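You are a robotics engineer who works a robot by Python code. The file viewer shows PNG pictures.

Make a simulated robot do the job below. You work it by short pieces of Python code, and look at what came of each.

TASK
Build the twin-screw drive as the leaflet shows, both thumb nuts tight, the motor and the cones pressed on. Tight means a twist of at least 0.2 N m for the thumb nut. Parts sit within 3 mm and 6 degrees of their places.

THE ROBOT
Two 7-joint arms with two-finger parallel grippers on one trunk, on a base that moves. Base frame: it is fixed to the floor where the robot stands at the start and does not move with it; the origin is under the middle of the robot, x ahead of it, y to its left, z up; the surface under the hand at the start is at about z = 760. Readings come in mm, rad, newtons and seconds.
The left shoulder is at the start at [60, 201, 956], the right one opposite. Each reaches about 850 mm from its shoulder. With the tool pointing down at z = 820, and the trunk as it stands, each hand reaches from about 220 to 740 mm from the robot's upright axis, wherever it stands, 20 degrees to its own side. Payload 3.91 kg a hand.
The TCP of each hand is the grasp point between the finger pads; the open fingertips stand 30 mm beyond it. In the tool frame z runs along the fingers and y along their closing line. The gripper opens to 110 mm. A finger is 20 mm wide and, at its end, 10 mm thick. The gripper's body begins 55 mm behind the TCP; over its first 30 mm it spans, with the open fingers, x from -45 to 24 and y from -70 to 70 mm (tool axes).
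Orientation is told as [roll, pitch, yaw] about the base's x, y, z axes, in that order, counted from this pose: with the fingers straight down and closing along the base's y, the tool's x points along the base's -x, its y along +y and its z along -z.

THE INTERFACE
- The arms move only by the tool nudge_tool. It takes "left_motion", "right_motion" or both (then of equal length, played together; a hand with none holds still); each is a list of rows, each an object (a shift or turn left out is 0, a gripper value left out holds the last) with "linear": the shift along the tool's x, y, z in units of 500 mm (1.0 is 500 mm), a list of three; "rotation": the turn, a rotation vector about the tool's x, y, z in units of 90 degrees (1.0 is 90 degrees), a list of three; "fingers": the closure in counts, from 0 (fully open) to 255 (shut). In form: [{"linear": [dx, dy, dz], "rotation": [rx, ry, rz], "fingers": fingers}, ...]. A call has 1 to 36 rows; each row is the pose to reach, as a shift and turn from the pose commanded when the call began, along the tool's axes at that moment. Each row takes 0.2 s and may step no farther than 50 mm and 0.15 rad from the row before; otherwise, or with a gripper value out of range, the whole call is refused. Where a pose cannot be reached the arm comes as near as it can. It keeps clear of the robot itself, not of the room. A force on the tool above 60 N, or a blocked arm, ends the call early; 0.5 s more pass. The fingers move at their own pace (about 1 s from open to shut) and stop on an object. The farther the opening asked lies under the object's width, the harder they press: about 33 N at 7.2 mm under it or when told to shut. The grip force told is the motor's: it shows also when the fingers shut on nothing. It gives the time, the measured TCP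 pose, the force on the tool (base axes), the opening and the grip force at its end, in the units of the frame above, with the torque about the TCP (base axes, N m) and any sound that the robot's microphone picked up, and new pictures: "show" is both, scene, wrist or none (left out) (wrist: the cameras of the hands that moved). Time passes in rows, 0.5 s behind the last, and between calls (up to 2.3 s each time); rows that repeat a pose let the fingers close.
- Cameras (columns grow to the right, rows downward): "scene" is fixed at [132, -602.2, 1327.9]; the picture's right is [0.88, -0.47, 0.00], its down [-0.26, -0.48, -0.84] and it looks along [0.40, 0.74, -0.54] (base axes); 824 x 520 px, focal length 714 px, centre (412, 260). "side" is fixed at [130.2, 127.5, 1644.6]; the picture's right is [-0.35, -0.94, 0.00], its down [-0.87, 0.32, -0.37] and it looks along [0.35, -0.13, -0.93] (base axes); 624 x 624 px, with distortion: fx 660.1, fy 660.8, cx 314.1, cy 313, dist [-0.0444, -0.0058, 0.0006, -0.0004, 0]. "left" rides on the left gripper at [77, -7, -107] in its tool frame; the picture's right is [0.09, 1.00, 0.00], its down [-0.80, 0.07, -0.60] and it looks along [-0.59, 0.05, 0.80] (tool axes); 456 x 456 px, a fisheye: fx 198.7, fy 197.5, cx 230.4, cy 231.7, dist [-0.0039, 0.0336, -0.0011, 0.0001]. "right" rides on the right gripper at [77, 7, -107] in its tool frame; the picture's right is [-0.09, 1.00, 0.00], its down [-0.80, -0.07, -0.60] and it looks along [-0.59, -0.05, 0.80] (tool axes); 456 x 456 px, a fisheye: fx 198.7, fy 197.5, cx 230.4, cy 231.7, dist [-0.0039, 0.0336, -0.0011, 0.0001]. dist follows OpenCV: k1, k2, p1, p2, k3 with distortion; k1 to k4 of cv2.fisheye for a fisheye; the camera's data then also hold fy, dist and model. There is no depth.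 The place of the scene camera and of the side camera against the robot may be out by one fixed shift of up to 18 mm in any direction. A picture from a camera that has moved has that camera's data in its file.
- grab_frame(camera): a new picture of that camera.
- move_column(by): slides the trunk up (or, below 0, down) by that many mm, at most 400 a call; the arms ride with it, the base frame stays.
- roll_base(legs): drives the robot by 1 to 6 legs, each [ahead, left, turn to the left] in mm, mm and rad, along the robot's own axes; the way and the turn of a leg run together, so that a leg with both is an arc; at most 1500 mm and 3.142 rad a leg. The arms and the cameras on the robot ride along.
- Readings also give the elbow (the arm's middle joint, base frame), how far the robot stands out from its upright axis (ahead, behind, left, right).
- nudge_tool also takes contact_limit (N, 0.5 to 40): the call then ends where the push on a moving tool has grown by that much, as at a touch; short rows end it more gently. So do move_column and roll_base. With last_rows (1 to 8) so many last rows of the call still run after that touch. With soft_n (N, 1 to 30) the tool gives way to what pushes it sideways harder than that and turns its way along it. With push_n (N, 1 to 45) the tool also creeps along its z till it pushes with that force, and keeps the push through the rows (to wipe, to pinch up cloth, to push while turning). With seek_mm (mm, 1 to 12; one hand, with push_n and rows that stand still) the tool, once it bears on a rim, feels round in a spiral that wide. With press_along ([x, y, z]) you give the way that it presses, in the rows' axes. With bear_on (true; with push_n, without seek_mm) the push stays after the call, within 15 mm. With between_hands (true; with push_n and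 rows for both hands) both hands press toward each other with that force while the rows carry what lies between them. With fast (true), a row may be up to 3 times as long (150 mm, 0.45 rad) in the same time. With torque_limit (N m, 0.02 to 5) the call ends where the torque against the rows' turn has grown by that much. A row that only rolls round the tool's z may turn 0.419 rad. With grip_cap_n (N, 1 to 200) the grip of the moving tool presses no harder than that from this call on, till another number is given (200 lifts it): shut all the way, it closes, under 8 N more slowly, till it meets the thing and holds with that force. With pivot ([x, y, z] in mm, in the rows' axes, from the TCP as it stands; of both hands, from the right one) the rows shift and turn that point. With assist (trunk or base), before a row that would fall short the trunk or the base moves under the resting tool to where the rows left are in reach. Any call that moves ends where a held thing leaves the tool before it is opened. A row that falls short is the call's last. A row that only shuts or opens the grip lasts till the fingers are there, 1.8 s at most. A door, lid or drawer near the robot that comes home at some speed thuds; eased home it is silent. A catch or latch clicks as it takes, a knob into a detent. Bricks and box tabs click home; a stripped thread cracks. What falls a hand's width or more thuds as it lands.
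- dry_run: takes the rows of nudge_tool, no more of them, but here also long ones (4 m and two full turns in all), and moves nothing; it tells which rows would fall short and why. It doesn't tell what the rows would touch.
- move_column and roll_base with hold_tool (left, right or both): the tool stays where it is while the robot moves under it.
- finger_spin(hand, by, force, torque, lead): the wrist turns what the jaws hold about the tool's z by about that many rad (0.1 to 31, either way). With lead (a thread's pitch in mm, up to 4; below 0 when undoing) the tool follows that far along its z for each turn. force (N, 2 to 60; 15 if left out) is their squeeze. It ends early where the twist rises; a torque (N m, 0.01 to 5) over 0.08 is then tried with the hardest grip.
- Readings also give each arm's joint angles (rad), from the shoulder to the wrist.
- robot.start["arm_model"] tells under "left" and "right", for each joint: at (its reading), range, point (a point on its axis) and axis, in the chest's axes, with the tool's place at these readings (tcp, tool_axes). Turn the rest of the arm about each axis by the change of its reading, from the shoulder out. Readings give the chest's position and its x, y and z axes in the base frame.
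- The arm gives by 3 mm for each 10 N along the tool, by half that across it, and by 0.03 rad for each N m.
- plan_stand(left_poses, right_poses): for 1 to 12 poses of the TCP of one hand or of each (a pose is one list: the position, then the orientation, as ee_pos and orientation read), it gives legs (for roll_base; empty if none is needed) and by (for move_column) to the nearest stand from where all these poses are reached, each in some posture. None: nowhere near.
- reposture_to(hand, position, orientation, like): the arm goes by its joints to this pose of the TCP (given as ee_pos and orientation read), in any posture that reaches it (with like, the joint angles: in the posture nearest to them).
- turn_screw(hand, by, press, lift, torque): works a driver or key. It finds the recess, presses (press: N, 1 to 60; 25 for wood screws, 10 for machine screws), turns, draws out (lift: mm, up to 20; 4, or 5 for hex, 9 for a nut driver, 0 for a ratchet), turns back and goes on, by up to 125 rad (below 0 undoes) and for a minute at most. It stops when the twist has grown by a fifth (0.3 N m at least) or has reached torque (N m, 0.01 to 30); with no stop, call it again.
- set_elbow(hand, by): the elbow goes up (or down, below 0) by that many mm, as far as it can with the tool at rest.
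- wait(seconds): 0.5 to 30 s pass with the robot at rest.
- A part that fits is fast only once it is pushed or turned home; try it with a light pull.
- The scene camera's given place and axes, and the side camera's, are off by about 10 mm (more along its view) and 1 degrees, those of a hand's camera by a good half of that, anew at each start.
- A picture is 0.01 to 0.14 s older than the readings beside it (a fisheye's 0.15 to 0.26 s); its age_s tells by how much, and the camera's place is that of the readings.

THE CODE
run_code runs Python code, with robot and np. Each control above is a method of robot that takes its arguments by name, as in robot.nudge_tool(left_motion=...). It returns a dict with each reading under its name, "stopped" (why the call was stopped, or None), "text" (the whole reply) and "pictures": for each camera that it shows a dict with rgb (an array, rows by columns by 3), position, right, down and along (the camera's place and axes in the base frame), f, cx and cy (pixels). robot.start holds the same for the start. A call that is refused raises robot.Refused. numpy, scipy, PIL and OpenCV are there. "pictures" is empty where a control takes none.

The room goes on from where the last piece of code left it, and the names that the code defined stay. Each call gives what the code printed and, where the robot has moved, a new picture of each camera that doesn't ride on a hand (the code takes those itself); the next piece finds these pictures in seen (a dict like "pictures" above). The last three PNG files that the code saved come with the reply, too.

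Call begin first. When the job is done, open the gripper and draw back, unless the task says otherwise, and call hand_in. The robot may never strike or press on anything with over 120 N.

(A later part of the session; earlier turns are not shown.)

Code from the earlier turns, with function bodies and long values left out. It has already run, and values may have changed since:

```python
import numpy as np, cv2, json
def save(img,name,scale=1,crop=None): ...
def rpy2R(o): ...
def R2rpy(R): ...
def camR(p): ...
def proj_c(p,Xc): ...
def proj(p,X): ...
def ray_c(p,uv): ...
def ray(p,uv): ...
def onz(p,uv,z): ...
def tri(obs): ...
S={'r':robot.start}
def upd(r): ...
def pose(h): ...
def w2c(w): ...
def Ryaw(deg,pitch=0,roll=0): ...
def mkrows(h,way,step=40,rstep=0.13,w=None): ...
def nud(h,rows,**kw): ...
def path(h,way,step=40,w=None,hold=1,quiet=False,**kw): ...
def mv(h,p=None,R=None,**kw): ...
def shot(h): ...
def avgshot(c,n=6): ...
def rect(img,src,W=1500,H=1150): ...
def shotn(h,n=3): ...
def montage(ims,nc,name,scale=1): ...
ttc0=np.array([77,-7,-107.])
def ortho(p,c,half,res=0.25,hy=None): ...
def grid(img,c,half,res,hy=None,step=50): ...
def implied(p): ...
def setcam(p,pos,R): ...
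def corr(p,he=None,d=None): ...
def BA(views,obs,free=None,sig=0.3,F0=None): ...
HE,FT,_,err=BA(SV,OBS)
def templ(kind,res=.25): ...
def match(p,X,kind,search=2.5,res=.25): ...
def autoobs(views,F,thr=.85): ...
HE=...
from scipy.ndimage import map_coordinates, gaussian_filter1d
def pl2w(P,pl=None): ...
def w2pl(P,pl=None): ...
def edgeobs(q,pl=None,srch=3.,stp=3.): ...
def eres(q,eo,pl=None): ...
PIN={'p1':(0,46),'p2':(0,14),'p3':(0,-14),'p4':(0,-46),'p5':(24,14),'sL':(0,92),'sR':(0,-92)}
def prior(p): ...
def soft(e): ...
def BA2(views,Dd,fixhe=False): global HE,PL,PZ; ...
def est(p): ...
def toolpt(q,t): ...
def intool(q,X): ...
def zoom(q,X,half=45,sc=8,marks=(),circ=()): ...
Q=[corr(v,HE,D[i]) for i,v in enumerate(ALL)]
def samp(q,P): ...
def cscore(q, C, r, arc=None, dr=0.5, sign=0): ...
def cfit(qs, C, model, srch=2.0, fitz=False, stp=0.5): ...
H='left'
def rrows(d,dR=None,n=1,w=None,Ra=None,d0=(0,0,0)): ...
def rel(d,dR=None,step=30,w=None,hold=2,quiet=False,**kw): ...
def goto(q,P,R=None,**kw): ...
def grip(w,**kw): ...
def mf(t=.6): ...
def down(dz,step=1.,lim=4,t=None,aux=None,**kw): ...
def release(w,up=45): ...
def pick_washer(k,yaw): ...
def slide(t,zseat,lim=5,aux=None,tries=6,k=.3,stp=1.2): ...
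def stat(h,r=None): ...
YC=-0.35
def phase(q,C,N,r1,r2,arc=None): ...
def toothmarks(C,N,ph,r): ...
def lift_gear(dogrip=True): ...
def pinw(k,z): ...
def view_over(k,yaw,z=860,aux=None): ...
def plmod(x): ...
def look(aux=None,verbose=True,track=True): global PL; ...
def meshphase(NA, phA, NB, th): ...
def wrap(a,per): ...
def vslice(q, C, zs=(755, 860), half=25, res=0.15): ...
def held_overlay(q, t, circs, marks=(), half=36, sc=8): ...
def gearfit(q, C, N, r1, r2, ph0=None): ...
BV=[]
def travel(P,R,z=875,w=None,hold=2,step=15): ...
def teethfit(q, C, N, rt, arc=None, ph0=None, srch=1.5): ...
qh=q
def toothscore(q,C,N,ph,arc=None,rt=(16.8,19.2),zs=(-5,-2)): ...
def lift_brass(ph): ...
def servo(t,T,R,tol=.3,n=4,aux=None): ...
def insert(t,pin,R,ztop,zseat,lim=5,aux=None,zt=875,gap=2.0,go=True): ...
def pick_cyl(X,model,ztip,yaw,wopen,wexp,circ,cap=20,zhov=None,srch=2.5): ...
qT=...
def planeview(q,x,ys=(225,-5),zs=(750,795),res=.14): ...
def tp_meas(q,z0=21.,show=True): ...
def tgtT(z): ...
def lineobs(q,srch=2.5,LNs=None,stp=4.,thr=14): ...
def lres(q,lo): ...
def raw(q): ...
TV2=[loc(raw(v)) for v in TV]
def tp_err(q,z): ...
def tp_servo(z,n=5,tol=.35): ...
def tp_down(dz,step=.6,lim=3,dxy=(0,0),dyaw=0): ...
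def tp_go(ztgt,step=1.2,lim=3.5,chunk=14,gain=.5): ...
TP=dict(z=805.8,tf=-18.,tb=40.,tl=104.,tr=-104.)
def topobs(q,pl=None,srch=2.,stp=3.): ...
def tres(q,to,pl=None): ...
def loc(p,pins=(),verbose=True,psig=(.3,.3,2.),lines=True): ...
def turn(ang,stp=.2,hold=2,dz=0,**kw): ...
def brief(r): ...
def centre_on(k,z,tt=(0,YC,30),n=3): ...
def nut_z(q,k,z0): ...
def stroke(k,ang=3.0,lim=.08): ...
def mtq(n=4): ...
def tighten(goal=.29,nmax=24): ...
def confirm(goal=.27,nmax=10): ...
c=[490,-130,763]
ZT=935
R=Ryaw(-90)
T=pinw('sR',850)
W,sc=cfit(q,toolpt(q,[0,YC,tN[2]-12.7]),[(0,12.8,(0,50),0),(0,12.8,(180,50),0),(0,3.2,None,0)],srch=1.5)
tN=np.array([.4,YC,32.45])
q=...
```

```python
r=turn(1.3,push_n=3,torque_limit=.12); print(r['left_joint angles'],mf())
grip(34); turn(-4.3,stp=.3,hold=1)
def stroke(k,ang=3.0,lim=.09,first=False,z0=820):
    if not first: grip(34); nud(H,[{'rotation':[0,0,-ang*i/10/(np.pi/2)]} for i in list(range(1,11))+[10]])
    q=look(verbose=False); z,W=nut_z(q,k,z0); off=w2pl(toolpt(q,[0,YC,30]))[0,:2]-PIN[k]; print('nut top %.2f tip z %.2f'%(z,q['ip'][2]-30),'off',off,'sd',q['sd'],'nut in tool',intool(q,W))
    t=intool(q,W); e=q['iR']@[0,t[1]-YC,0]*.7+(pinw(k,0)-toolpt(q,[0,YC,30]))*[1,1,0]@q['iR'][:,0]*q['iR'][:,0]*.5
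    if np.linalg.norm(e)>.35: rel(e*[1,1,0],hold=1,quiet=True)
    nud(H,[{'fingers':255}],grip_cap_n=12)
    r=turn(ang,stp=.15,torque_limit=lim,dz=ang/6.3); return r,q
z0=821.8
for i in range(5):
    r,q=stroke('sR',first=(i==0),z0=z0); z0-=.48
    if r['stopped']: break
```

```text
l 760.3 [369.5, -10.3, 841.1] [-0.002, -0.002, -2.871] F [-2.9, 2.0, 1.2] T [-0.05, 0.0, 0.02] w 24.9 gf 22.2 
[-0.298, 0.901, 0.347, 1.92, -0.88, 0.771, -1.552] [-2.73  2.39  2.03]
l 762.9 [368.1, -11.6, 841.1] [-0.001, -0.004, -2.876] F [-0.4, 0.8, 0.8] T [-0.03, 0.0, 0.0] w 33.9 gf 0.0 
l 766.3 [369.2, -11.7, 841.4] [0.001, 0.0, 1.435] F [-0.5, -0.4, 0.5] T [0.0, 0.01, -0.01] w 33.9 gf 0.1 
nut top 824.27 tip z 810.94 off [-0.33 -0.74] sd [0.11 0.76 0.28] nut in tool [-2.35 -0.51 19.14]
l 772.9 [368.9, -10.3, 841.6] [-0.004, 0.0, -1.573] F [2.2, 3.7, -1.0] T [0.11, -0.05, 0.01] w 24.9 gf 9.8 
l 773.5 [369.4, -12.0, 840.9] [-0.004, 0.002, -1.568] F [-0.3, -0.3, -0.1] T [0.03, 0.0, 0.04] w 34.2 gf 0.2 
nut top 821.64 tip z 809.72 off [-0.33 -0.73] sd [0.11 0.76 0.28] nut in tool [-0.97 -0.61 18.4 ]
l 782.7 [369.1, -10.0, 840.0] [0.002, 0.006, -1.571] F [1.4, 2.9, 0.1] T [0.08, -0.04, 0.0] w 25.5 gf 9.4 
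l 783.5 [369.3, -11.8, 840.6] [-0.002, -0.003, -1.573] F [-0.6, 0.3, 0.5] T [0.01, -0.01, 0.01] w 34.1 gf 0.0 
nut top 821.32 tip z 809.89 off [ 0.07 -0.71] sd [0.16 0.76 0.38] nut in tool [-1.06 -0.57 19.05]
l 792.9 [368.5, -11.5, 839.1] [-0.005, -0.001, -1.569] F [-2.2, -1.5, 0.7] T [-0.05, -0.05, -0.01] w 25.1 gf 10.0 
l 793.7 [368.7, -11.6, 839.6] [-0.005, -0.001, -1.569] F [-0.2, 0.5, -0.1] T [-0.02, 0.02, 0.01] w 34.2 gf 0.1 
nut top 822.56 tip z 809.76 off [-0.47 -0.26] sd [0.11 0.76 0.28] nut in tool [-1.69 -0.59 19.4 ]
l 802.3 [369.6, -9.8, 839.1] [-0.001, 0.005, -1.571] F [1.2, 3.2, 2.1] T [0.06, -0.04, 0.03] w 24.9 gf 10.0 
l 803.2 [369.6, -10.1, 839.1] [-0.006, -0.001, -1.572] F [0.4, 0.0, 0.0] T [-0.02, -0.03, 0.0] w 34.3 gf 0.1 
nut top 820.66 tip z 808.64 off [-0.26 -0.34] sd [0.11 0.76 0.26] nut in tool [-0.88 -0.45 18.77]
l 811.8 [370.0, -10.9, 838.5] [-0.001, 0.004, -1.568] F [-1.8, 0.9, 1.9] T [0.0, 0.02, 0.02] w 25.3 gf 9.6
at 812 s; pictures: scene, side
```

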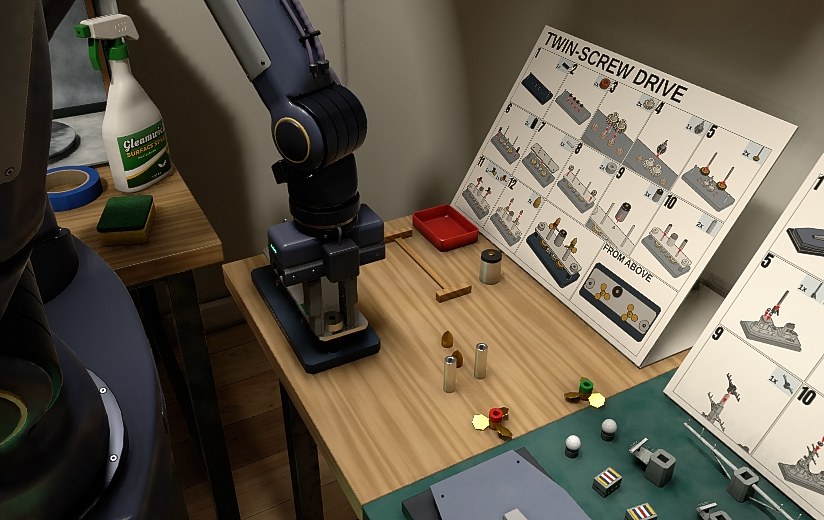

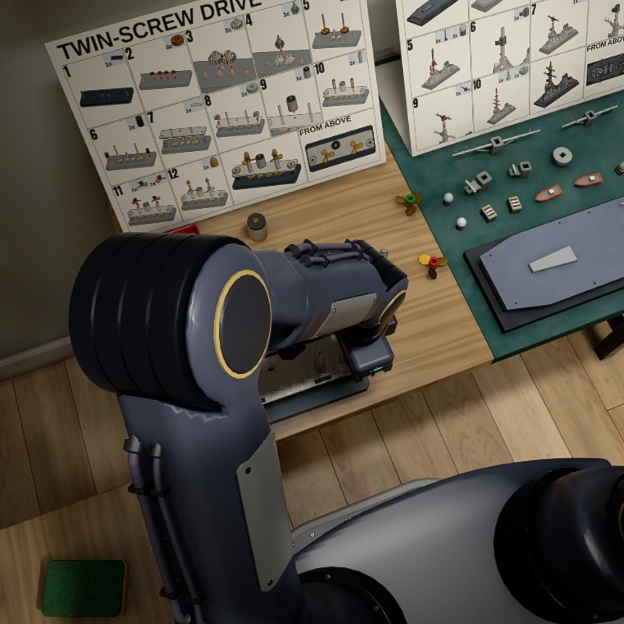

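```python
for i in range(5):
    r,q=stroke('sR',z0=z0); z0=max(z0-.48,818.2)
    if r['stopped']: break
W=toolpt(q,[0,YC,19.5]); save(zoom(q,W,40,7),'b.png')
```

```text
l 812.7 [370.5, -10.7, 838.2] [-0.004, 0.004, -1.57] F [0.1, -0.6, -0.9] T [-0.02, -0.02, -0.01] w 34.3 gf 0.0 
nut top 817.42 tip z 807.92 off [ 0.35 -1.73] sd [0.15 0.76 0.35] nut in tool [-0.47 -0.03 18.52]
l 821.6 [369.6, -11.8, 838.3] [-0.001, -0.001, -1.571] F [-0.1, -1.9, 1.1] T [0.01, 0.0, -0.05] w 25.5 gf 10.0 
l 822.2 [368.6, -10.3, 837.3] [-0.001, -0.001, -1.571] F [-0.7, 0.2, -0.2] T [0.0, 0.0, 0.01] w 34.5 gf 0.1 
nut top 816.99 tip z 807.05 off [-0.28 -0.58] sd [0.14 0.76 0.34] nut in tool [ 0.56 -0.64 18.13]
l 831.4 [368.7, -11.7, 836.4] [0.001, -0.004, -1.567] F [0.3, -1.7, 1.6] T [-0.02, -0.04, -0.02] w 24.9 gf 10.1 
l 832.2 [368.7, -10.5, 838.2] [0.003, 0.003, -1.569] F [0.0, -0.2, 0.4] T [0.0, -0.01, -0.01] w 34.0 gf 0.1 
nut top 820.07 tip z 807.13 off [0.49 0.94] sd [0.11 0.76 0.25] nut in tool [-0.04  0.08 18.69]
l 843.7 [367.9, -10.9, 837.5] [-0.003, 0.001, -1.442] F [0.4, 0.4, -0.8] T [0.05, -0.03, -0.06] w 25.3 gf 10.0 stopped in row 20 (left hand): the torque grew by the amount asked
at 844 s; pictures: scene, side, b.png
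```

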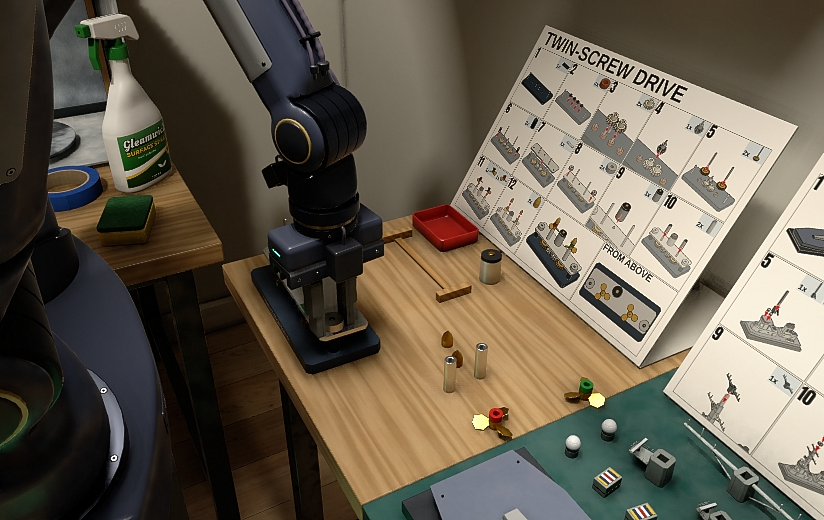

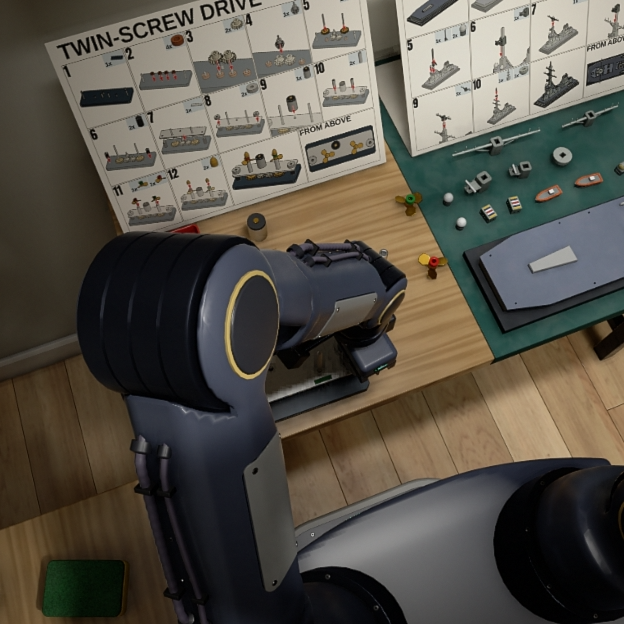

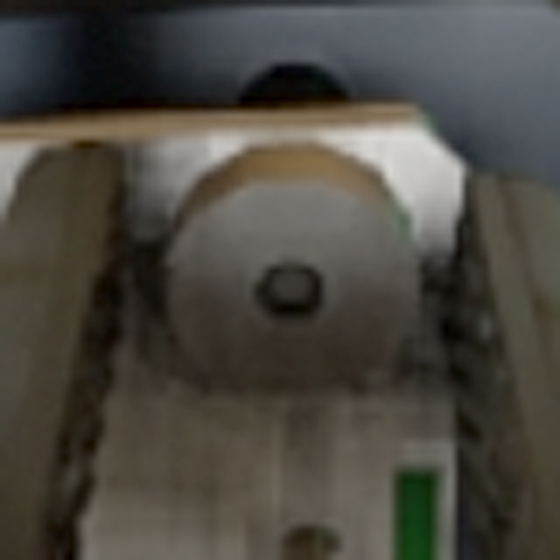

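```python
grip(34); rel([0,0,1.2],hold=0,quiet=True); turn(-2.6,stp=.3,hold=1)
q=look(); W,sc=cfit(q,pinw('sR',818.3),[(0,12.7,(180,50),0),(0,12.7,(0,50),0),(0,3.2,None,0)],srch=1.5); t=intool(q,W); print(t)
if np.hypot(t[0],t[1]-YC)>.5: rel(q['iR']@[t[0]*.6,(t[1]-YC)*.7,0],hold=1,quiet=True)
grip(0,grip_cap_n=200); print(mtq(3))
r=turn(2.7,stp=.08,torque_limit=.28,dz=.2); brief(r)
if r['stopped']: confirm(nmax=8)
q=look()
```

```text
l 844.3 [367.7, -11.4, 838.0] [-0.003, 0.001, -1.442] F [-0.5, 0.0, -0.3] T [0.03, 0.01, -0.03] w 34.4 gf 0.1 
l 846.8 [370.0, -12.0, 839.5] [0.002, 0.001, 1.162] F [0.3, 0.3, -0.7] T [0.01, 0.05, 0.0] w 34.4 gf 0.1 
loc tcp [371.2  -11.76 838.18] rpy mrad [   0.22    0.31 1158.24] dplate [-0.27  0.   -0.67] sd [0.22 0.76 0.52] {'xf': 10, 'xb': 1, 'front': 18, 'leaf': 9} rms 1.33 0.00
[-0.11  0.22 19.88]
l 848.0 [367.8, -12.2, 837.9] [0.003, 0.0, 1.155] F [-1.4, -1.5, 1.6] T [-0.02, -0.02, 0.03] w 24.7 gf 33.2 
[-0.03 -0.01  0.  ]
l 855.2 [368.5, -10.1, 839.1] [-0.002, 0.003, -0.293] F [0.1, -0.4, -0.6] T [0.01, -0.04, -0.15] w 24.7 gf 33.1 stopped in row 19 (left hand): the torque grew by the amount asked
['time_s: 855.2', 'left_ee_pos: [368.5, -10.1, 839.1]', 'left_orientation: [-0.002, 0.003, -0.293]', 'left_contact_force: [0.1, -0.4, -0.6]', 'left_torque: [0.01, -0.04, -0.15]', 'left_width: 24.7', 'left_finger_force: 33.1', "left joints allow a turn about the tool's z of: [4.189, -3.665]", 'stopped in row 19 (left hand): the torque grew by the amount asked; the commanded pose is now the measured one']
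 turned 0.045 Tz 0.29 F [-0.2, 0.2, -0.2]  []
 turned 0.110 Tz 0.29 F [-0.3, 1.7, 1.1]  []
loc tcp [368.3  -10.23 838.6 ] rpy mrad [   0.48    4.28 -397.41] dplate [ 0.    0.19 -0.38] sd [0.78 0.17 0.35] {'yr': 6, 'left': 33, 'tl': 3, 'tr': 4} rms 0.09 0.85
at 857 s; pictures: scene, side
```

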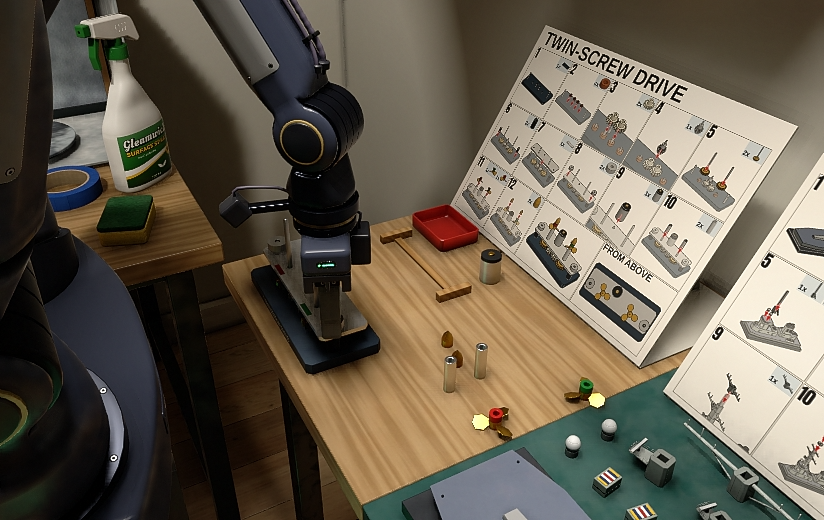

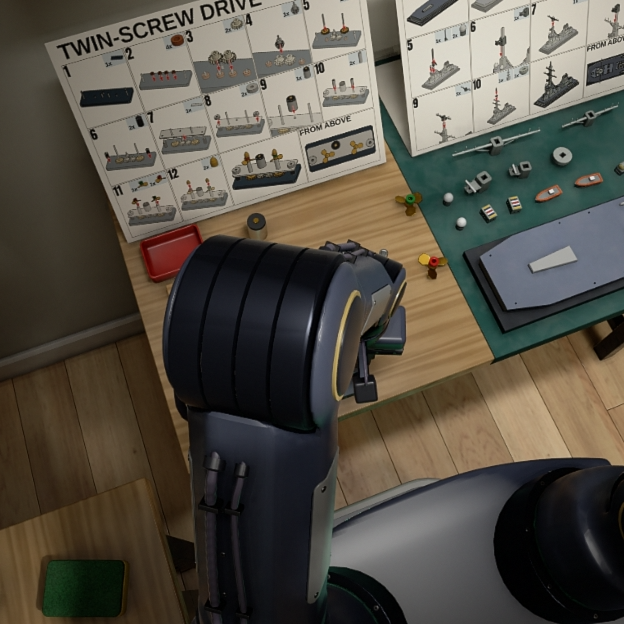

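```python
grip(34); rel([0,0,20],step=5,hold=0,contact_limit=4); rel([0,0,80],step=20,hold=0)
AV=[]
travel([440,85,930],Ryaw(0),z=ZT); AV.append(look())
R=Ryaw(85); travel(pinw('sL',862),R,z=ZT,w=36); q=look(); AV.append(q)
goto(q,pinw('sL',809)-R@[0,YC,30],R,step=6,contact_limit=3)
q=centre_on('sL',808.7,n=2); print(nut_z(q,'sL',818.3))
grip(0,grip_cap_n=200); confirm(nmax=5)
grip(34); rel([0,0,20],step=5,hold=0,contact_limit=4); rel([0,0,80],step=20,hold=0)
```

```text
l 858.1 [369.5, -10.7, 837.2] [-0.001, 0.005, -0.411] F [0.2, -0.1, 0.2] T [0.02, -0.04, 0.02] w 33.7 gf 0.1 
l 859.3 [368.1, -11.0, 859.1] [-0.001, 0.005, -0.411] F [-0.1, 0.7, -0.3] T [-0.01, 0.01, -0.02] w 33.7 gf 0.0 
l 860.6 [368.7, -9.8, 938.7] [-0.002, 0.005, -0.411] F [-0.4, 0.5, 0.4] T [-0.02, -0.01, 0.01] w 33.7 gf 0.1 
l 862.5 [440.8, 85.3, 929.0] [0.002, 0.005, -0.002] F [0.3, 0.3, -0.1] T [-0.02, 0.03, 0.0] w 33.7 gf 0.1 
loc tcp [440.2   85.72 929.93] rpy mrad [ 2.55  4.92 -1.58] dplate [-0.37 -0.13 -0.46] sd [0.16 0.22 0.17] {'xf': 50, 'xb': 61, 'yl': 2, 'yr': 2, 'front': 61, 'left': 72, 'tl': 8, 'tr': 7} rms 0.13 0.17
l 867.4 [371.4, 172.6, 861.2] [0.003, 0.001, 1.478] F [0.4, 0.4, 0.2] T [0.01, -0.01, 0.0] w 35.5 gf 0.0 
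loc tcp [371.19 172.39 861.89] rpy mrad [   3.45    0.89 1479.22] dplate [ 0.01 -0.14 -0.91] sd [0.1  0.25 0.16] {'xf': 49, 'xb': 55, 'yl': 2, 'front': 54, 'left': 60, 'tl': 1} rms 0.06 0.04
l 868.9 [370.8, 173.9, 838.5] [-0.004, 0.002, 1.485] F [-0.6, 0.5, -0.4] T [-0.05, 0.01, 0.01] w 35.5 gf 0.0 
 servo err [ 0.86 -0.89 -0.78] rot mrad [ 3.07  4.4  -2.11] sd [0.08 0.41 0.14]
 servo err [-0.24 -0.12  0.17] rot mrad [ 3.04  4.04 -1.82] sd [0.08 0.41 0.14]
(np.float64(817.6863933214189), array([371.94, 172.77, 818.3 ]))
l 870.4 [373.4, 173.3, 838.9] [-0.003, 0.004, 1.486] F [-0.2, 1.1, 0.1] T [-0.03, 0.07, -0.03] w 24.7 gf 32.2 
 turned 0.052 Tz 0.2 F [-2.4, -0.8, 2.4]  []
 turned 0.112 Tz 0.19 F [-3.3, -1.1, 3.9]  []
 turned 0.170 Tz 0.13 F [-4.9, -0.6, 5.3]  []
 turned 0.238 Tz 0.09 F [-2.6, 0.6, 2.6]  []
 turned 0.297 Tz 0.18 F [-4.1, -1.7, 4.6]  []
l 875.9 [372.4, 173.5, 838.5] [0.004, 0.003, 1.19] F [-0.8, -0.6, -0.4] T [0.02, 0.01, 0.04] w 34.3 gf 0.1 
l 877.0 [371.6, 173.6, 857.0] [-0.001, 0.0, 1.186] F [-0.2, 0.2, 0.7] T [0.01, -0.01, -0.03] w 34.3 gf 0.1 
l 878.4 [371.4, 174.1, 937.1] [-0.001, 0.0, 1.186] F [0.2, 0.1, -0.5] T [0.0, 0.01, -0.03] w 34.3 gf 0.1
at 878 s; pictures: scene, side
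```

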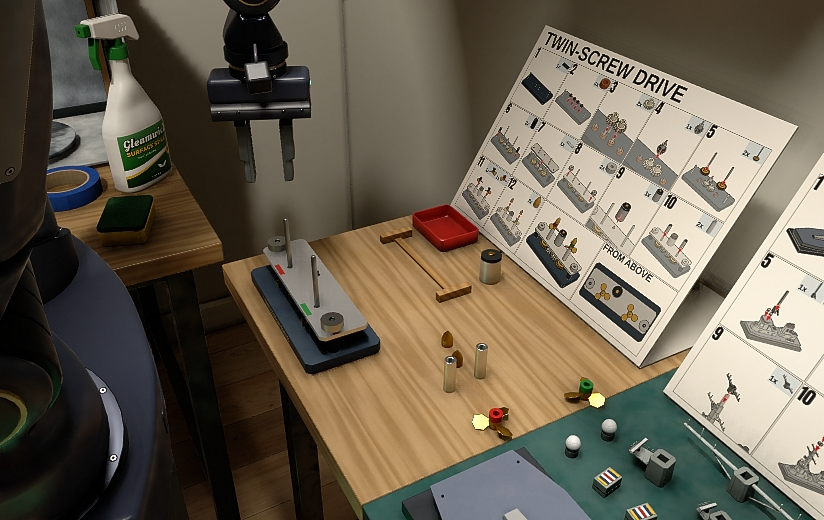

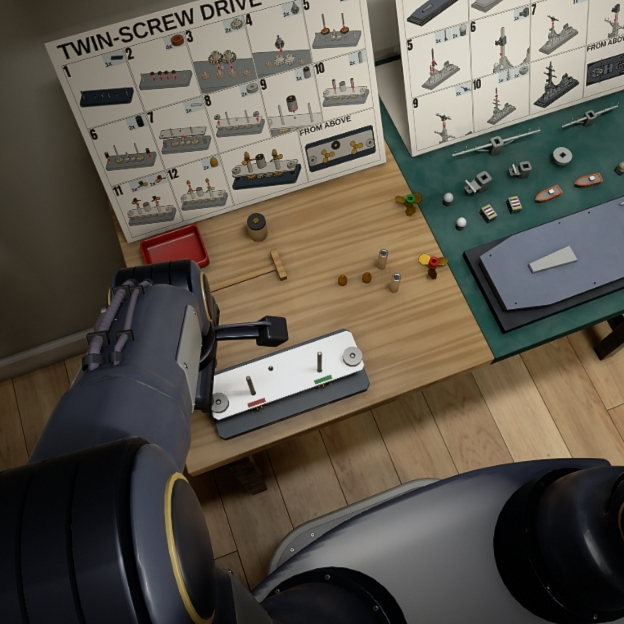

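```python
def nut_poly(q,k,z=818.2):
    W,sc=cfit(q,pinw(k,z),[(0,12.7,None,0),(0,3.2,None,0)],srch=1.5)
    th=np.linspace(0,2*np.pi,240,endpoint=False); rs=np.arange(11.2,14.3,.1)
    v=samp(q,W+np.stack([rs[:,None]*np.cos(th),rs[:,None]*np.sin(th),0*rs[:,None]*th],-1)).mean(2)
    g=np.abs(gaussian_filter1d(v,2,axis=0,order=1)); w=g.max(0); gg=g**4; re=(gg*rs[:,None]).sum(0)/gg.sum(0); re=re-gaussian_filter1d(re,12,mode='wrap')
    out={}
    for N in (8,10,12,14,16,18,20,24):
        c=(w*re*np.exp(1j*N*th)).sum()/w.sum(); out[N]=(round(abs(c),3),round(np.degrees(np.angle(c))/N,1))
    return out
def top_view(k,yaw):
    Rr=Ryaw(yaw); c=Rr@(ttc0+HE[:3]); P=pinw(k,918)-c*[1,1,0]*.9; travel(P,Rr,z=ZT); return look()
qn0=top_view('sL',0); print(nut_poly(qn0,'sL'))
R=Ryaw(30); travel(pinw('sL',862),R,z=ZT,w=36); q=look()
goto(q,pinw('sL',809)-R@[0,YC,30],R,step=6,contact_limit=3)
q=centre_on('sL',808.7,n=2)
grip(0,grip_cap_n=200); print(mf(),mtq(3))
r=turn(1.6,stp=.05,torque_limit=.3,dz=.15); brief(r)
```

```text
l 881.6 [436.6, 178.1, 917.9] [0.005, -0.004, -0.002] F [0.4, -0.7, 0.5] T [0.0, 0.01, 0.02] w 34.3 gf 0.0 
loc tcp [436.44 178.54 918.93] rpy mrad [ 3.82 -3.7  -2.06] dplate [-0.14 -0.02  1.2 ] sd [0.17 0.24 0.2 ] {'xf': 53, 'xb': 66, 'yl': 1, 'yr': 2, 'front': 44, 'left': 40, 'leaf': 3, 'tl': 2, 'tr': 5} rms 0.12 0.06
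{8: (np.float64(0.094), np.float64(-7.4)), 10: (np.float64(0.084), np.float64(17.0)), 12: (np.float64(0.054), np.float64(1.0)), 14: (np.float64(0.03), np.float64(5.8)), 16: (np.float64(0.053), np.float64(-6.6)), 18: (np.float64(0.018), np.float64(8.2)), 20: (np.float64(0.038), np.float64(1.7)), 24: (np.float64(0.037), np.float64(-5.7))}
l 885.4 [370.9, 175.8, 862.7] [0.001, 0.003, 0.527] F [-0.1, 0.0, -0.7] T [0.0, 0.03, 0.02] w 36.5 gf 0.1 
loc tcp [371.06 175.09 861.33] rpy mrad [  1.08   2.81 525.23] dplate [-0.   -0.03  0.15] sd [0.74 0.17 0.28] {'yl': 5, 'left': 25, 'leaf': 14, 'tl': 6, 'tr': 4} rms 0.06 0.10
l 886.8 [370.8, 173.9, 839.7] [0.001, 0.003, 0.527] F [-0.7, 0.4, 0.5] T [0.01, -0.01, 0.01] w 36.5 gf 0.1 
 servo err [ 0.18  0.26 -0.57] rot mrad [ 0.18 -2.73 -0.3 ] sd [0.74 0.25 0.47]
l 887.6 [370.5, 173.6, 839.9] [0.004, 0.003, 0.517] F [-0.4, -0.7, -1.3] T [0.05, 0.05, -0.02] w 24.6 gf 32.9 
[-0.69 -0.16 -0.33] [-0.01  0.01  0.  ]
l 890.8 [370.7, 173.8, 839.9] [0.001, 0.004, 0.442] F [-1.1, 1.5, 0.0] T [0.03, 0.02, -0.13] w 24.6 gf 32.4 stopped in row 3 (left hand): the torque grew by the amount asked
['time_s: 890.8', 'left_ee_pos: [370.7, 173.8, 839.9]', 'left_orientation: [0.001, 0.004, 0.442]', 'left_contact_force: [-1.1, 1.5, 0.0]', 'left_torque: [0.03, 0.02, -0.13]', 'left_width: 24.6', 'left_finger_force: 32.4', "left joints allow a turn about the tool's z of: [4.538, -3.491]", 'stopped in row 3 (left hand): the torque grew by the amount asked; the commanded pose is now the measured one']
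at 891 s; pictures: scene, side
```

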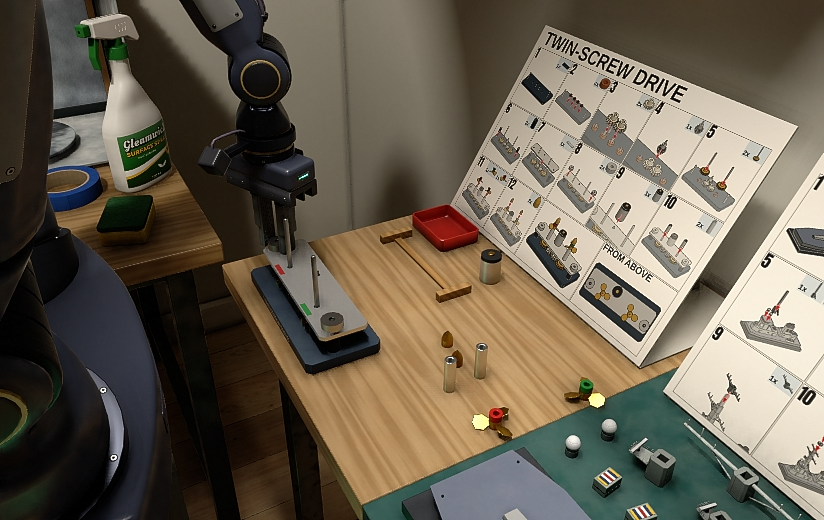

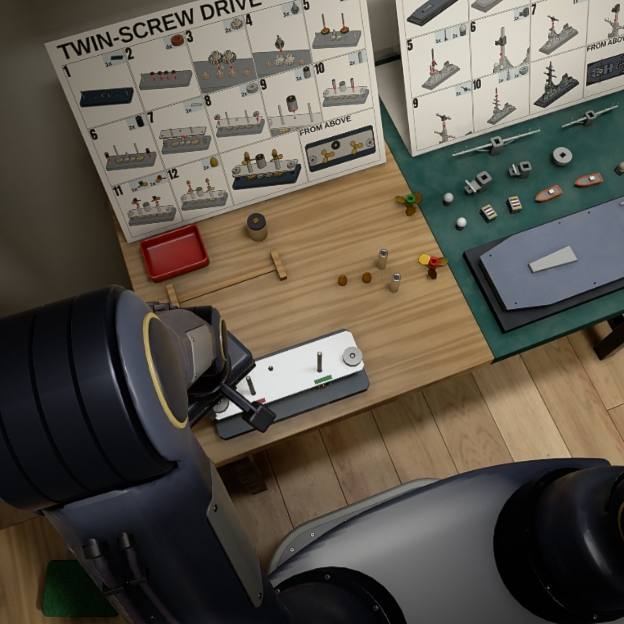

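```python
confirm(nmax=1)
grip(34); rel([0,0,20],step=5,hold=0,contact_limit=4,quiet=True); rel([0,0,80],step=20,hold=0,quiet=True)
R=Ryaw(-60); travel(pinw('sR',862),R,z=ZT,w=36); q=look()
goto(q,pinw('sR',809)-R@[0,YC,30],R,step=6,contact_limit=3)
q=look(); W,sc=cfit(q,pinw('sR',818.2),[(0,12.7,(180,50),0),(0,12.7,(0,50),0),(0,3.2,None,0)],srch=2); t=intool(q,W); print(t)
if np.hypot(t[0],t[1]-YC)>.5: rel(q['iR']@[t[0]*.6,(t[1]-YC)*.7,0],hold=1,quiet=True)
grip(0,grip_cap_n=200); print(mf(),mtq(3))
r=turn(1.2,stp=.05,torque_limit=.3,dz=.1)
confirm(nmax=1)
grip(34); rel([0,0,20],step=5,hold=0,contact_limit=4,quiet=True); rel([0,0,80],step=20,hold=0,quiet=True)
```

```text
turned 0.040 Tz 0.33 F [0.4, -1.0, -0.3]  []
l 892.8 [370.5, 172.5, 838.7] [0.003, 0.006, 0.389] F [-0.3, 0.6, 0.0] T [0.01, -0.03, -0.01] w 33.6 gf 0.1 
l 899.6 [368.6, -6.6, 863.3] [-0.001, -0.003, -1.042] F [0.6, -0.9, 0.4] T [-0.01, -0.01, 0.02] w 35.7 gf 0.0 
loc tcp [369.82  -7.33 862.01] rpy mrad [    0.16    -3.69 -1039.97] dplate [0.   0.1  0.05] sd [0.42 0.3  0.57] {'yr': 4, 'front': 44, 'leaf': 15, 'tr': 4} rms 0.05 0.26
l 901.1 [368.7, -13.2, 839.6] [0.0, -0.001, -1.049] F [0.3, 0.4, 0.2] T [0.01, 0.02, 0.01] w 35.7 gf 0.1 
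loc tcp [369.68 -12.03 838.57] rpy mrad [   -0.75    -0.53 -1049.1 ] dplate [-0.   -0.04  0.13] sd [0.42 0.3  0.44] {'yr': 2, 'front': 42, 'leaf': 13, 'tr': 2} rms 0.01 0.09
[ 1.4   0.31 20.37]
l 902.4 [368.4, -11.0, 840.3] [0.0, 0.0, -1.049] F [-2.6, -1.4, 2.6] T [0.0, -0.06, 0.04] w 24.9 gf 32.9 
[-3.13 -0.75  1.94] [ 0.04 -0.03  0.03]
l 907.2 [368.4, -11.1, 840.2] [-0.007, -0.001, -1.373] F [-1.1, 0.1, -0.5] T [-0.02, 0.01, -0.1] w 24.7 gf 33.1 stopped in row 7 (left hand): the torque grew by the amount asked
 turned 0.038 Tz 0.3 F [-2.3, -2.4, -0.5]  []
l 908.8 [369.8, -11.0, 839.4] [-0.008, 0.001, -1.423] F [-0.2, -0.9, 0.0] T [0.02, 0.01, 0.02] w 34.4 gf 0.1
at 911 s; pictures: scene, side
```

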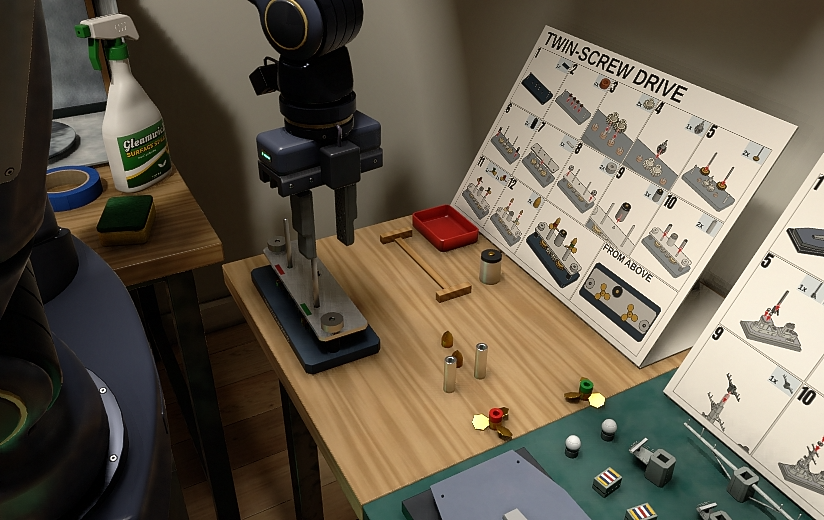

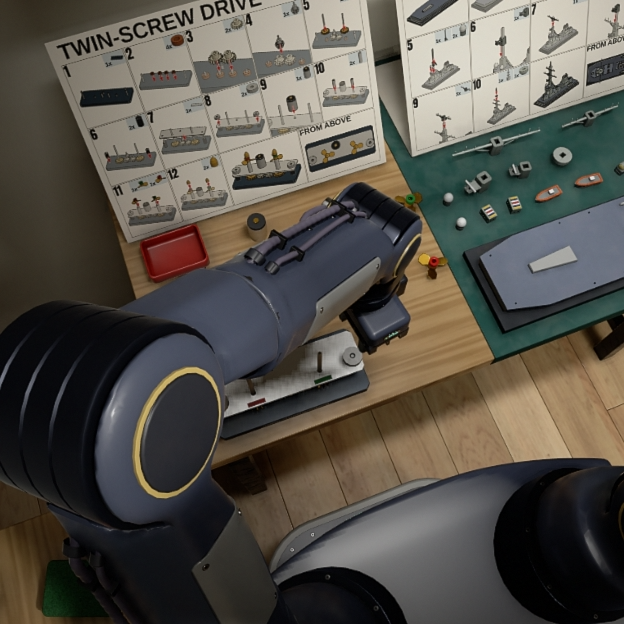

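```python
AV=[]
for P,yw in [([455,100,915],0),([385,20,915],-90),([375,165,915],90),([385,60,915],-90),([375,110,915],90)]:
    travel(P,Ryaw(yw),z=ZT,w=44); AV.append(look())
TEDG={'tf':(0,-1),'tb':(0,1),'tl':(1,1),'tr':(1,-1)}
for v in AV:
    to=topobs(v,v['pl']); e=tres(v,to,v['pl']); y=w2pl(onz(v,np.array([o[1] for o in to]),805.8),v['pl'])[:,1]
    print({n:(int(m.sum()),round(float(np.median(e[m])),2),round(float(e[m].std()),2),int(y[m].mean())) for n in TEDG for m in [np.array([o[0]==n for o in to],bool)] if m.sum()>2})
TEDG={'tl':(1,1),'tr':(1,-1)}
montage([ortho(v,pl2w([*PIN[k],z],v['pl'])[0],8,.07) for k,z in(('p5',812),('p1',873.7),('p4',873.7)) for v in AV],5,'a.png')
Xm=np.array([611.5,50,797])
save(np.hstack([vslice(v,Xm,(745,815),25,.14) for v in (Q[15],Q[16],Q[13],qT)]),'b.png')
```

```text
l 914.9 [455.0, 98.9, 915.3] [0.002, 0.002, 0.002] F [-0.6, -0.7, -0.3] T [0.0, 0.03, 0.01] w 44.5 gf 0.0 
loc tcp [455.26  99.57 915.57] rpy mrad [1.6  1.41 1.02] dplate [ 0.13 -0.1   0.44] sd [0.14 0.22 0.17] {'xf': 57, 'xb': 66, 'yl': 1, 'yr': 1, 'front': 59, 'left': 55, 'leaf': 7, 'tl': 8, 'tr': 6} rms 0.12 0.17
l 919.8 [385.0, 20.1, 913.1] [-0.007, -0.004, -1.576] F [0.3, -0.5, 0.1] T [-0.02, -0.01, -0.03] w 44.5 gf 0.0 
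loc tcp [385.72  20.17 912.89] rpy mrad [   -6.65    -3.83 -1572.93] dplate [-0.    0.05 -1.51] sd [0.14 0.26 0.21] {'xf': 58, 'xb': 23, 'yl': 1, 'front': 53, 'leaf': 61, 'tl': 7, 'tr': 7} rms 0.12 0.31
l 927.7 [373.6, 163.9, 914.1] [0.002, -0.001, 1.568] F [-1.0, 0.4, -0.3] T [0.02, 0.0, 0.04] w 44.5 gf 0.1 
loc tcp [373.86 164.14 914.49] rpy mrad [   0.75   -0.33 1570.3 ] dplate [ 0.14 -0.02 -0.49] sd [0.15 0.25 0.2 ] {'xf': 51, 'xb': 54, 'yl': 1, 'front': 58, 'left': 68, 'leaf': 7, 'tl': 9} rms 0.09 0.14
l 935.1 [383.6, 60.7, 914.3] [0.001, -0.001, -1.571] F [-0.1, 0.1, -0.4] T [0.0, 0.01, 0.01] w 44.5 gf 0.0 
loc tcp [384.79  61.76 914.45] rpy mrad [    0.15     0.47 -1571.62] dplate [-0.11  0.09  0.05] sd [0.14 0.23 0.19] {'xf': 49, 'xb': 33, 'yl': 2, 'front': 52, 'left': 46, 'leaf': 50, 'tl': 5, 'tr': 7} rms 0.13 0.17
l 942.6 [376.5, 110.7, 915.0] [-0.001, -0.005, 1.566] F [0.5, -0.2, -0.5] T [-0.03, -0.03, 0.0] w 44.5 gf 0.0 
loc tcp [376.74 110.95 914.64] rpy mrad [  -1.82   -3.59 1566.28] dplate [ 0.19 -0.19 -1.1 ] sd [0.13 0.29 0.18] {'xf': 57, 'xb': 41, 'yr': 1, 'front': 53, 'left': 70, 'leaf': 21, 'tl': 5} rms 0.15 0.13
{'tf': (25, 0.64, 0.93, -21), 'tb': (24, -0.82, 0.2, -8), 'tl': (8, -0.21, 0.38, 104), 'tr': (6, -0.08, 0.09, -103)}
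{'tf': (37, 0.34, 0.88, 4), 'tb': (20, -0.78, 0.13, -55), 'tl': (7, -0.22, 0.13, 104), 'tr': (7, -0.59, 0.18, -103)}
{'tf': (25, 0.59, 1.05, -5), 'tb': (18, -0.76, 0.18, -15), 'tl': (9, -0.01, 0.21, 104)}
{'tf': (26, 0.48, 0.99, 0), 'tb': (36, -0.74, 0.18, -43), 'tl': (5, -0.04, 0.54, 104), 'tr': (7, -0.14, 0.18, -103)}
{'tf': (19, 0.79, 1.15, 18), 'tl': (5, -0.14, 0.23, 104)}
at 943 s; pictures: scene, side, a.png, b.png
```

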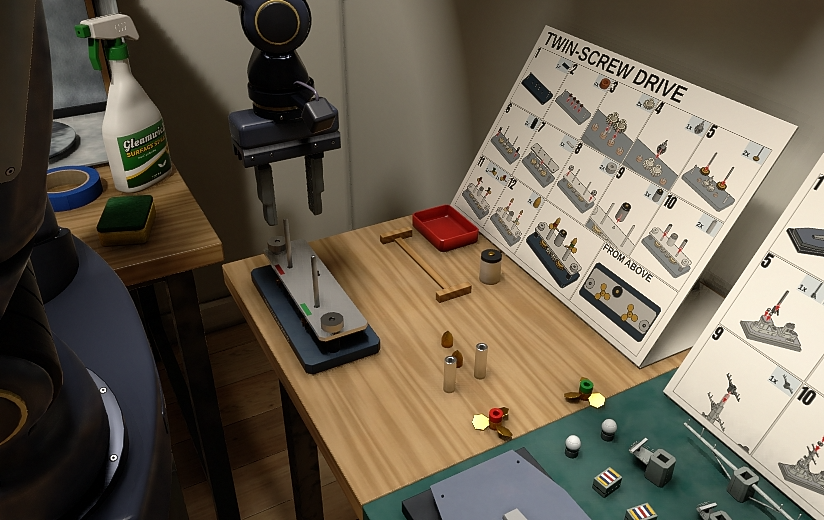

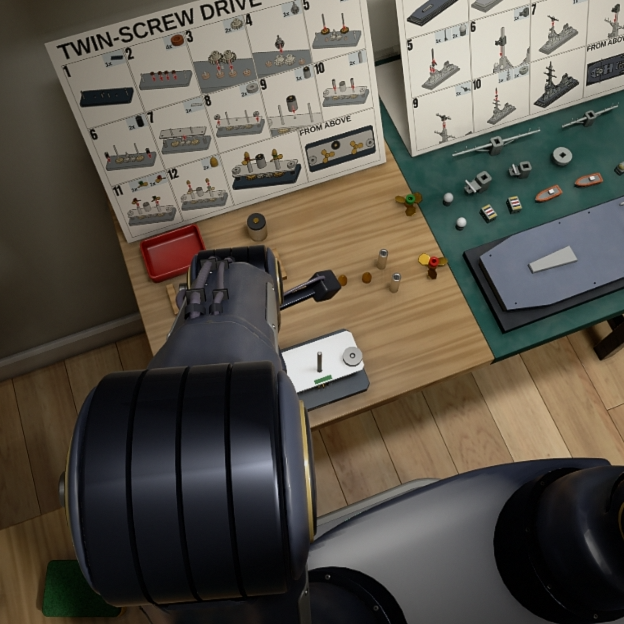

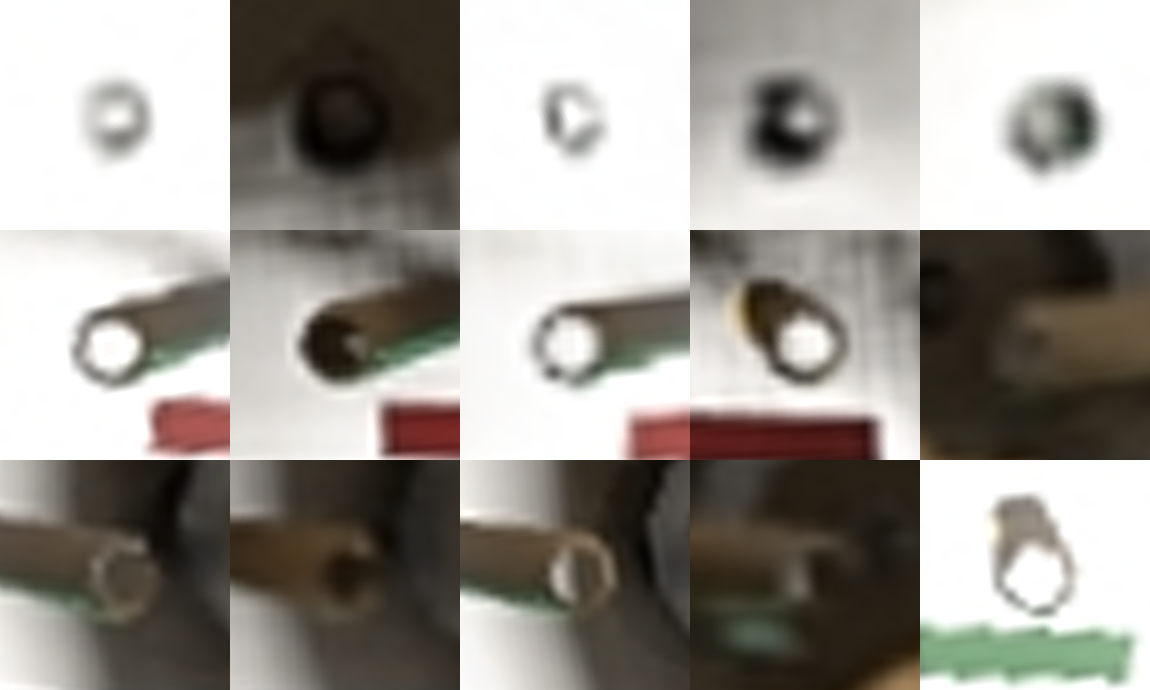

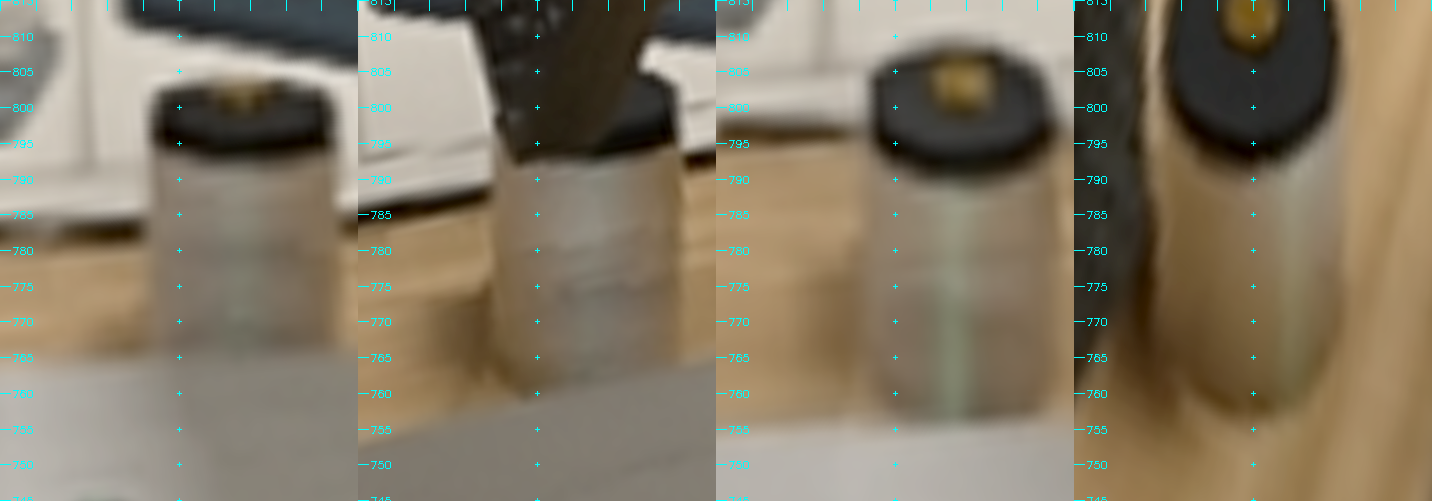

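```python
TP.update(tb=39.65,tf=-18.2,tl=104.2,tr=-103.6); TEDG={'tb':(0,1),'tl':(1,1),'tr':(1,-1)}
vs=[BV[1],qh,qT,TV2[0]]
X,sc=cfit(vs,[615,41,798],[(0,13,None,1)],srch=4,fitz=True,stp=1); print(X,sc)
for rr in (12.5,12.75,13,13.25,13.5): print(rr,cfit(vs,X,[(0,rr,(180,100),1)],srch=.5,fitz=True))
Xg,sc=cfit(vs,X+[0,0,2],[(0,3.2,None,-1)],srch=1,fitz=True); print(Xg,sc)
montage([zoom(v,X,30,7,[X,Xg],[(X,13),([X[0],X[1],759.8],13)]) for v in vs],4,'a.png'); Xm=X
```

```text
[615.96  42.08 796.47] 0.9765417724847794
12.5 (array([615.93,  41.54, 801.01]), np.float64(0.9137689471244812))
12.75 (array([616.25,  41.37, 800.4 ]), np.float64(0.946193128824234))
13 (array([616.35,  41.24, 799.98]), np.float64(0.9814428985118866))
13.25 (array([616.46,  41.11, 799.43]), np.float64(1.001954823732376))
13.5 (array([616.45,  40.92, 798.95]), np.float64(0.996349016825358))
[615.59  40.78 802.07] 1.095752517382304
at 943 s; pictures: a.png
```

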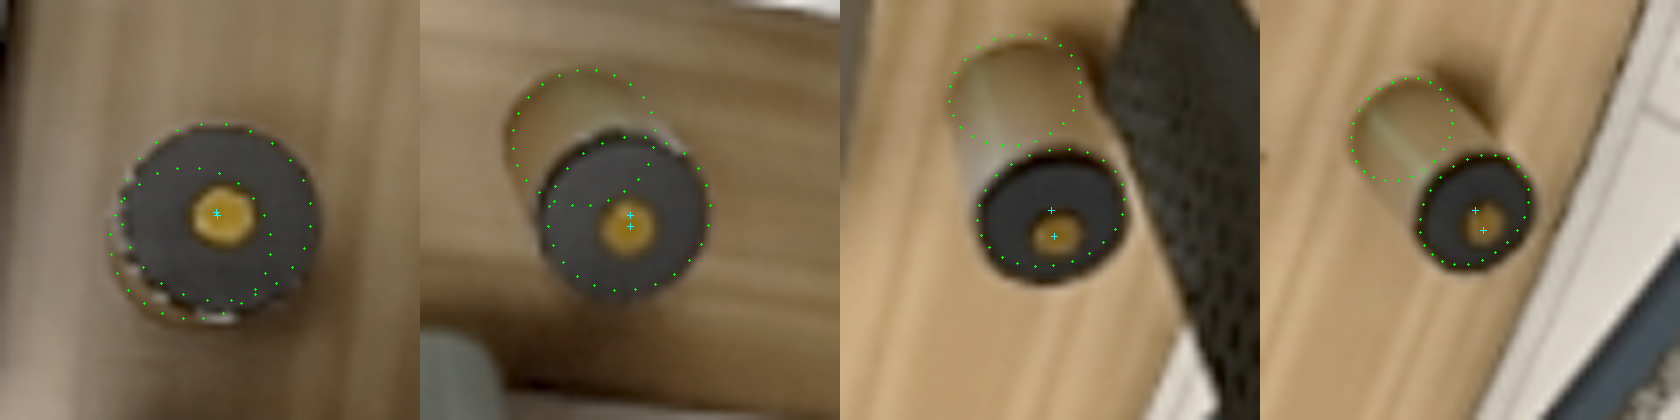

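```python
MM=[(0,13.,(180,70),1),(2,3.4,None,-1)]
tM=pick_cyl([616.2,41,799.6],MM,772,0,38,25,[(0,13),(2,3.4),(-39.8,13)],cap=200,zhov=850); print(tM)
```

```text
l 948.2 [616.8, 41.1, 850.0] [0.001, -0.006, 0.003] F [-0.1, 1.1, 0.3] T [-0.01, 0.02, -0.04] w 38.4 gf 0.0 
loc tcp [617.11  41.56 849.  ] rpy mrad [-0.31 -5.66  2.2 ] dplate [0. 0. 0.] sd [0.57 0.78 0.47] {'left': 34, 'leaf': 54} rms 0.00 0.00
seen [616.53  40.4  799.6 ] [ 0.33 -0.6   0.  ] 1.5103135903676352
l 950.6 [618.1, 41.4, 803.8] [0.001, -0.006, 0.003] F [0.0, 0.4, 0.6] T [0.01, -0.02, -0.03] w 38.4 gf 0.0 
seen [616.97  40.37 799.6 ] [ 0.42 -0.45  4.67] 1.5989246765772502 [0.6  0.82 0.41]
l 951.6 [618.3, 41.0, 804.0] [0.006, 0.002, 0.003] F [-1.1, 0.3, 0.6] T [-0.01, 0.01, -0.04] w 26.9 gf 33.2 
grip tcp [617.76  41.13 803.77] [5.61 2.94 2.77] [0.6  0.82 0.41]
gripped [ 1.05 -0.72  4.17] 1.604696770509084
l 953.5 [616.8, 39.7, 860.7] [0.006, 0.002, 0.003] F [0.3, 1.0, -1.7] T [-0.01, 0.02, 0.02] w 26.9 gf 33.3 
in tool [ 0.5  -0.42  4.17] 1.513993501663208
[ 0.5  -0.35 43.97]
at 953 s; pictures: scene, side, b.png
```

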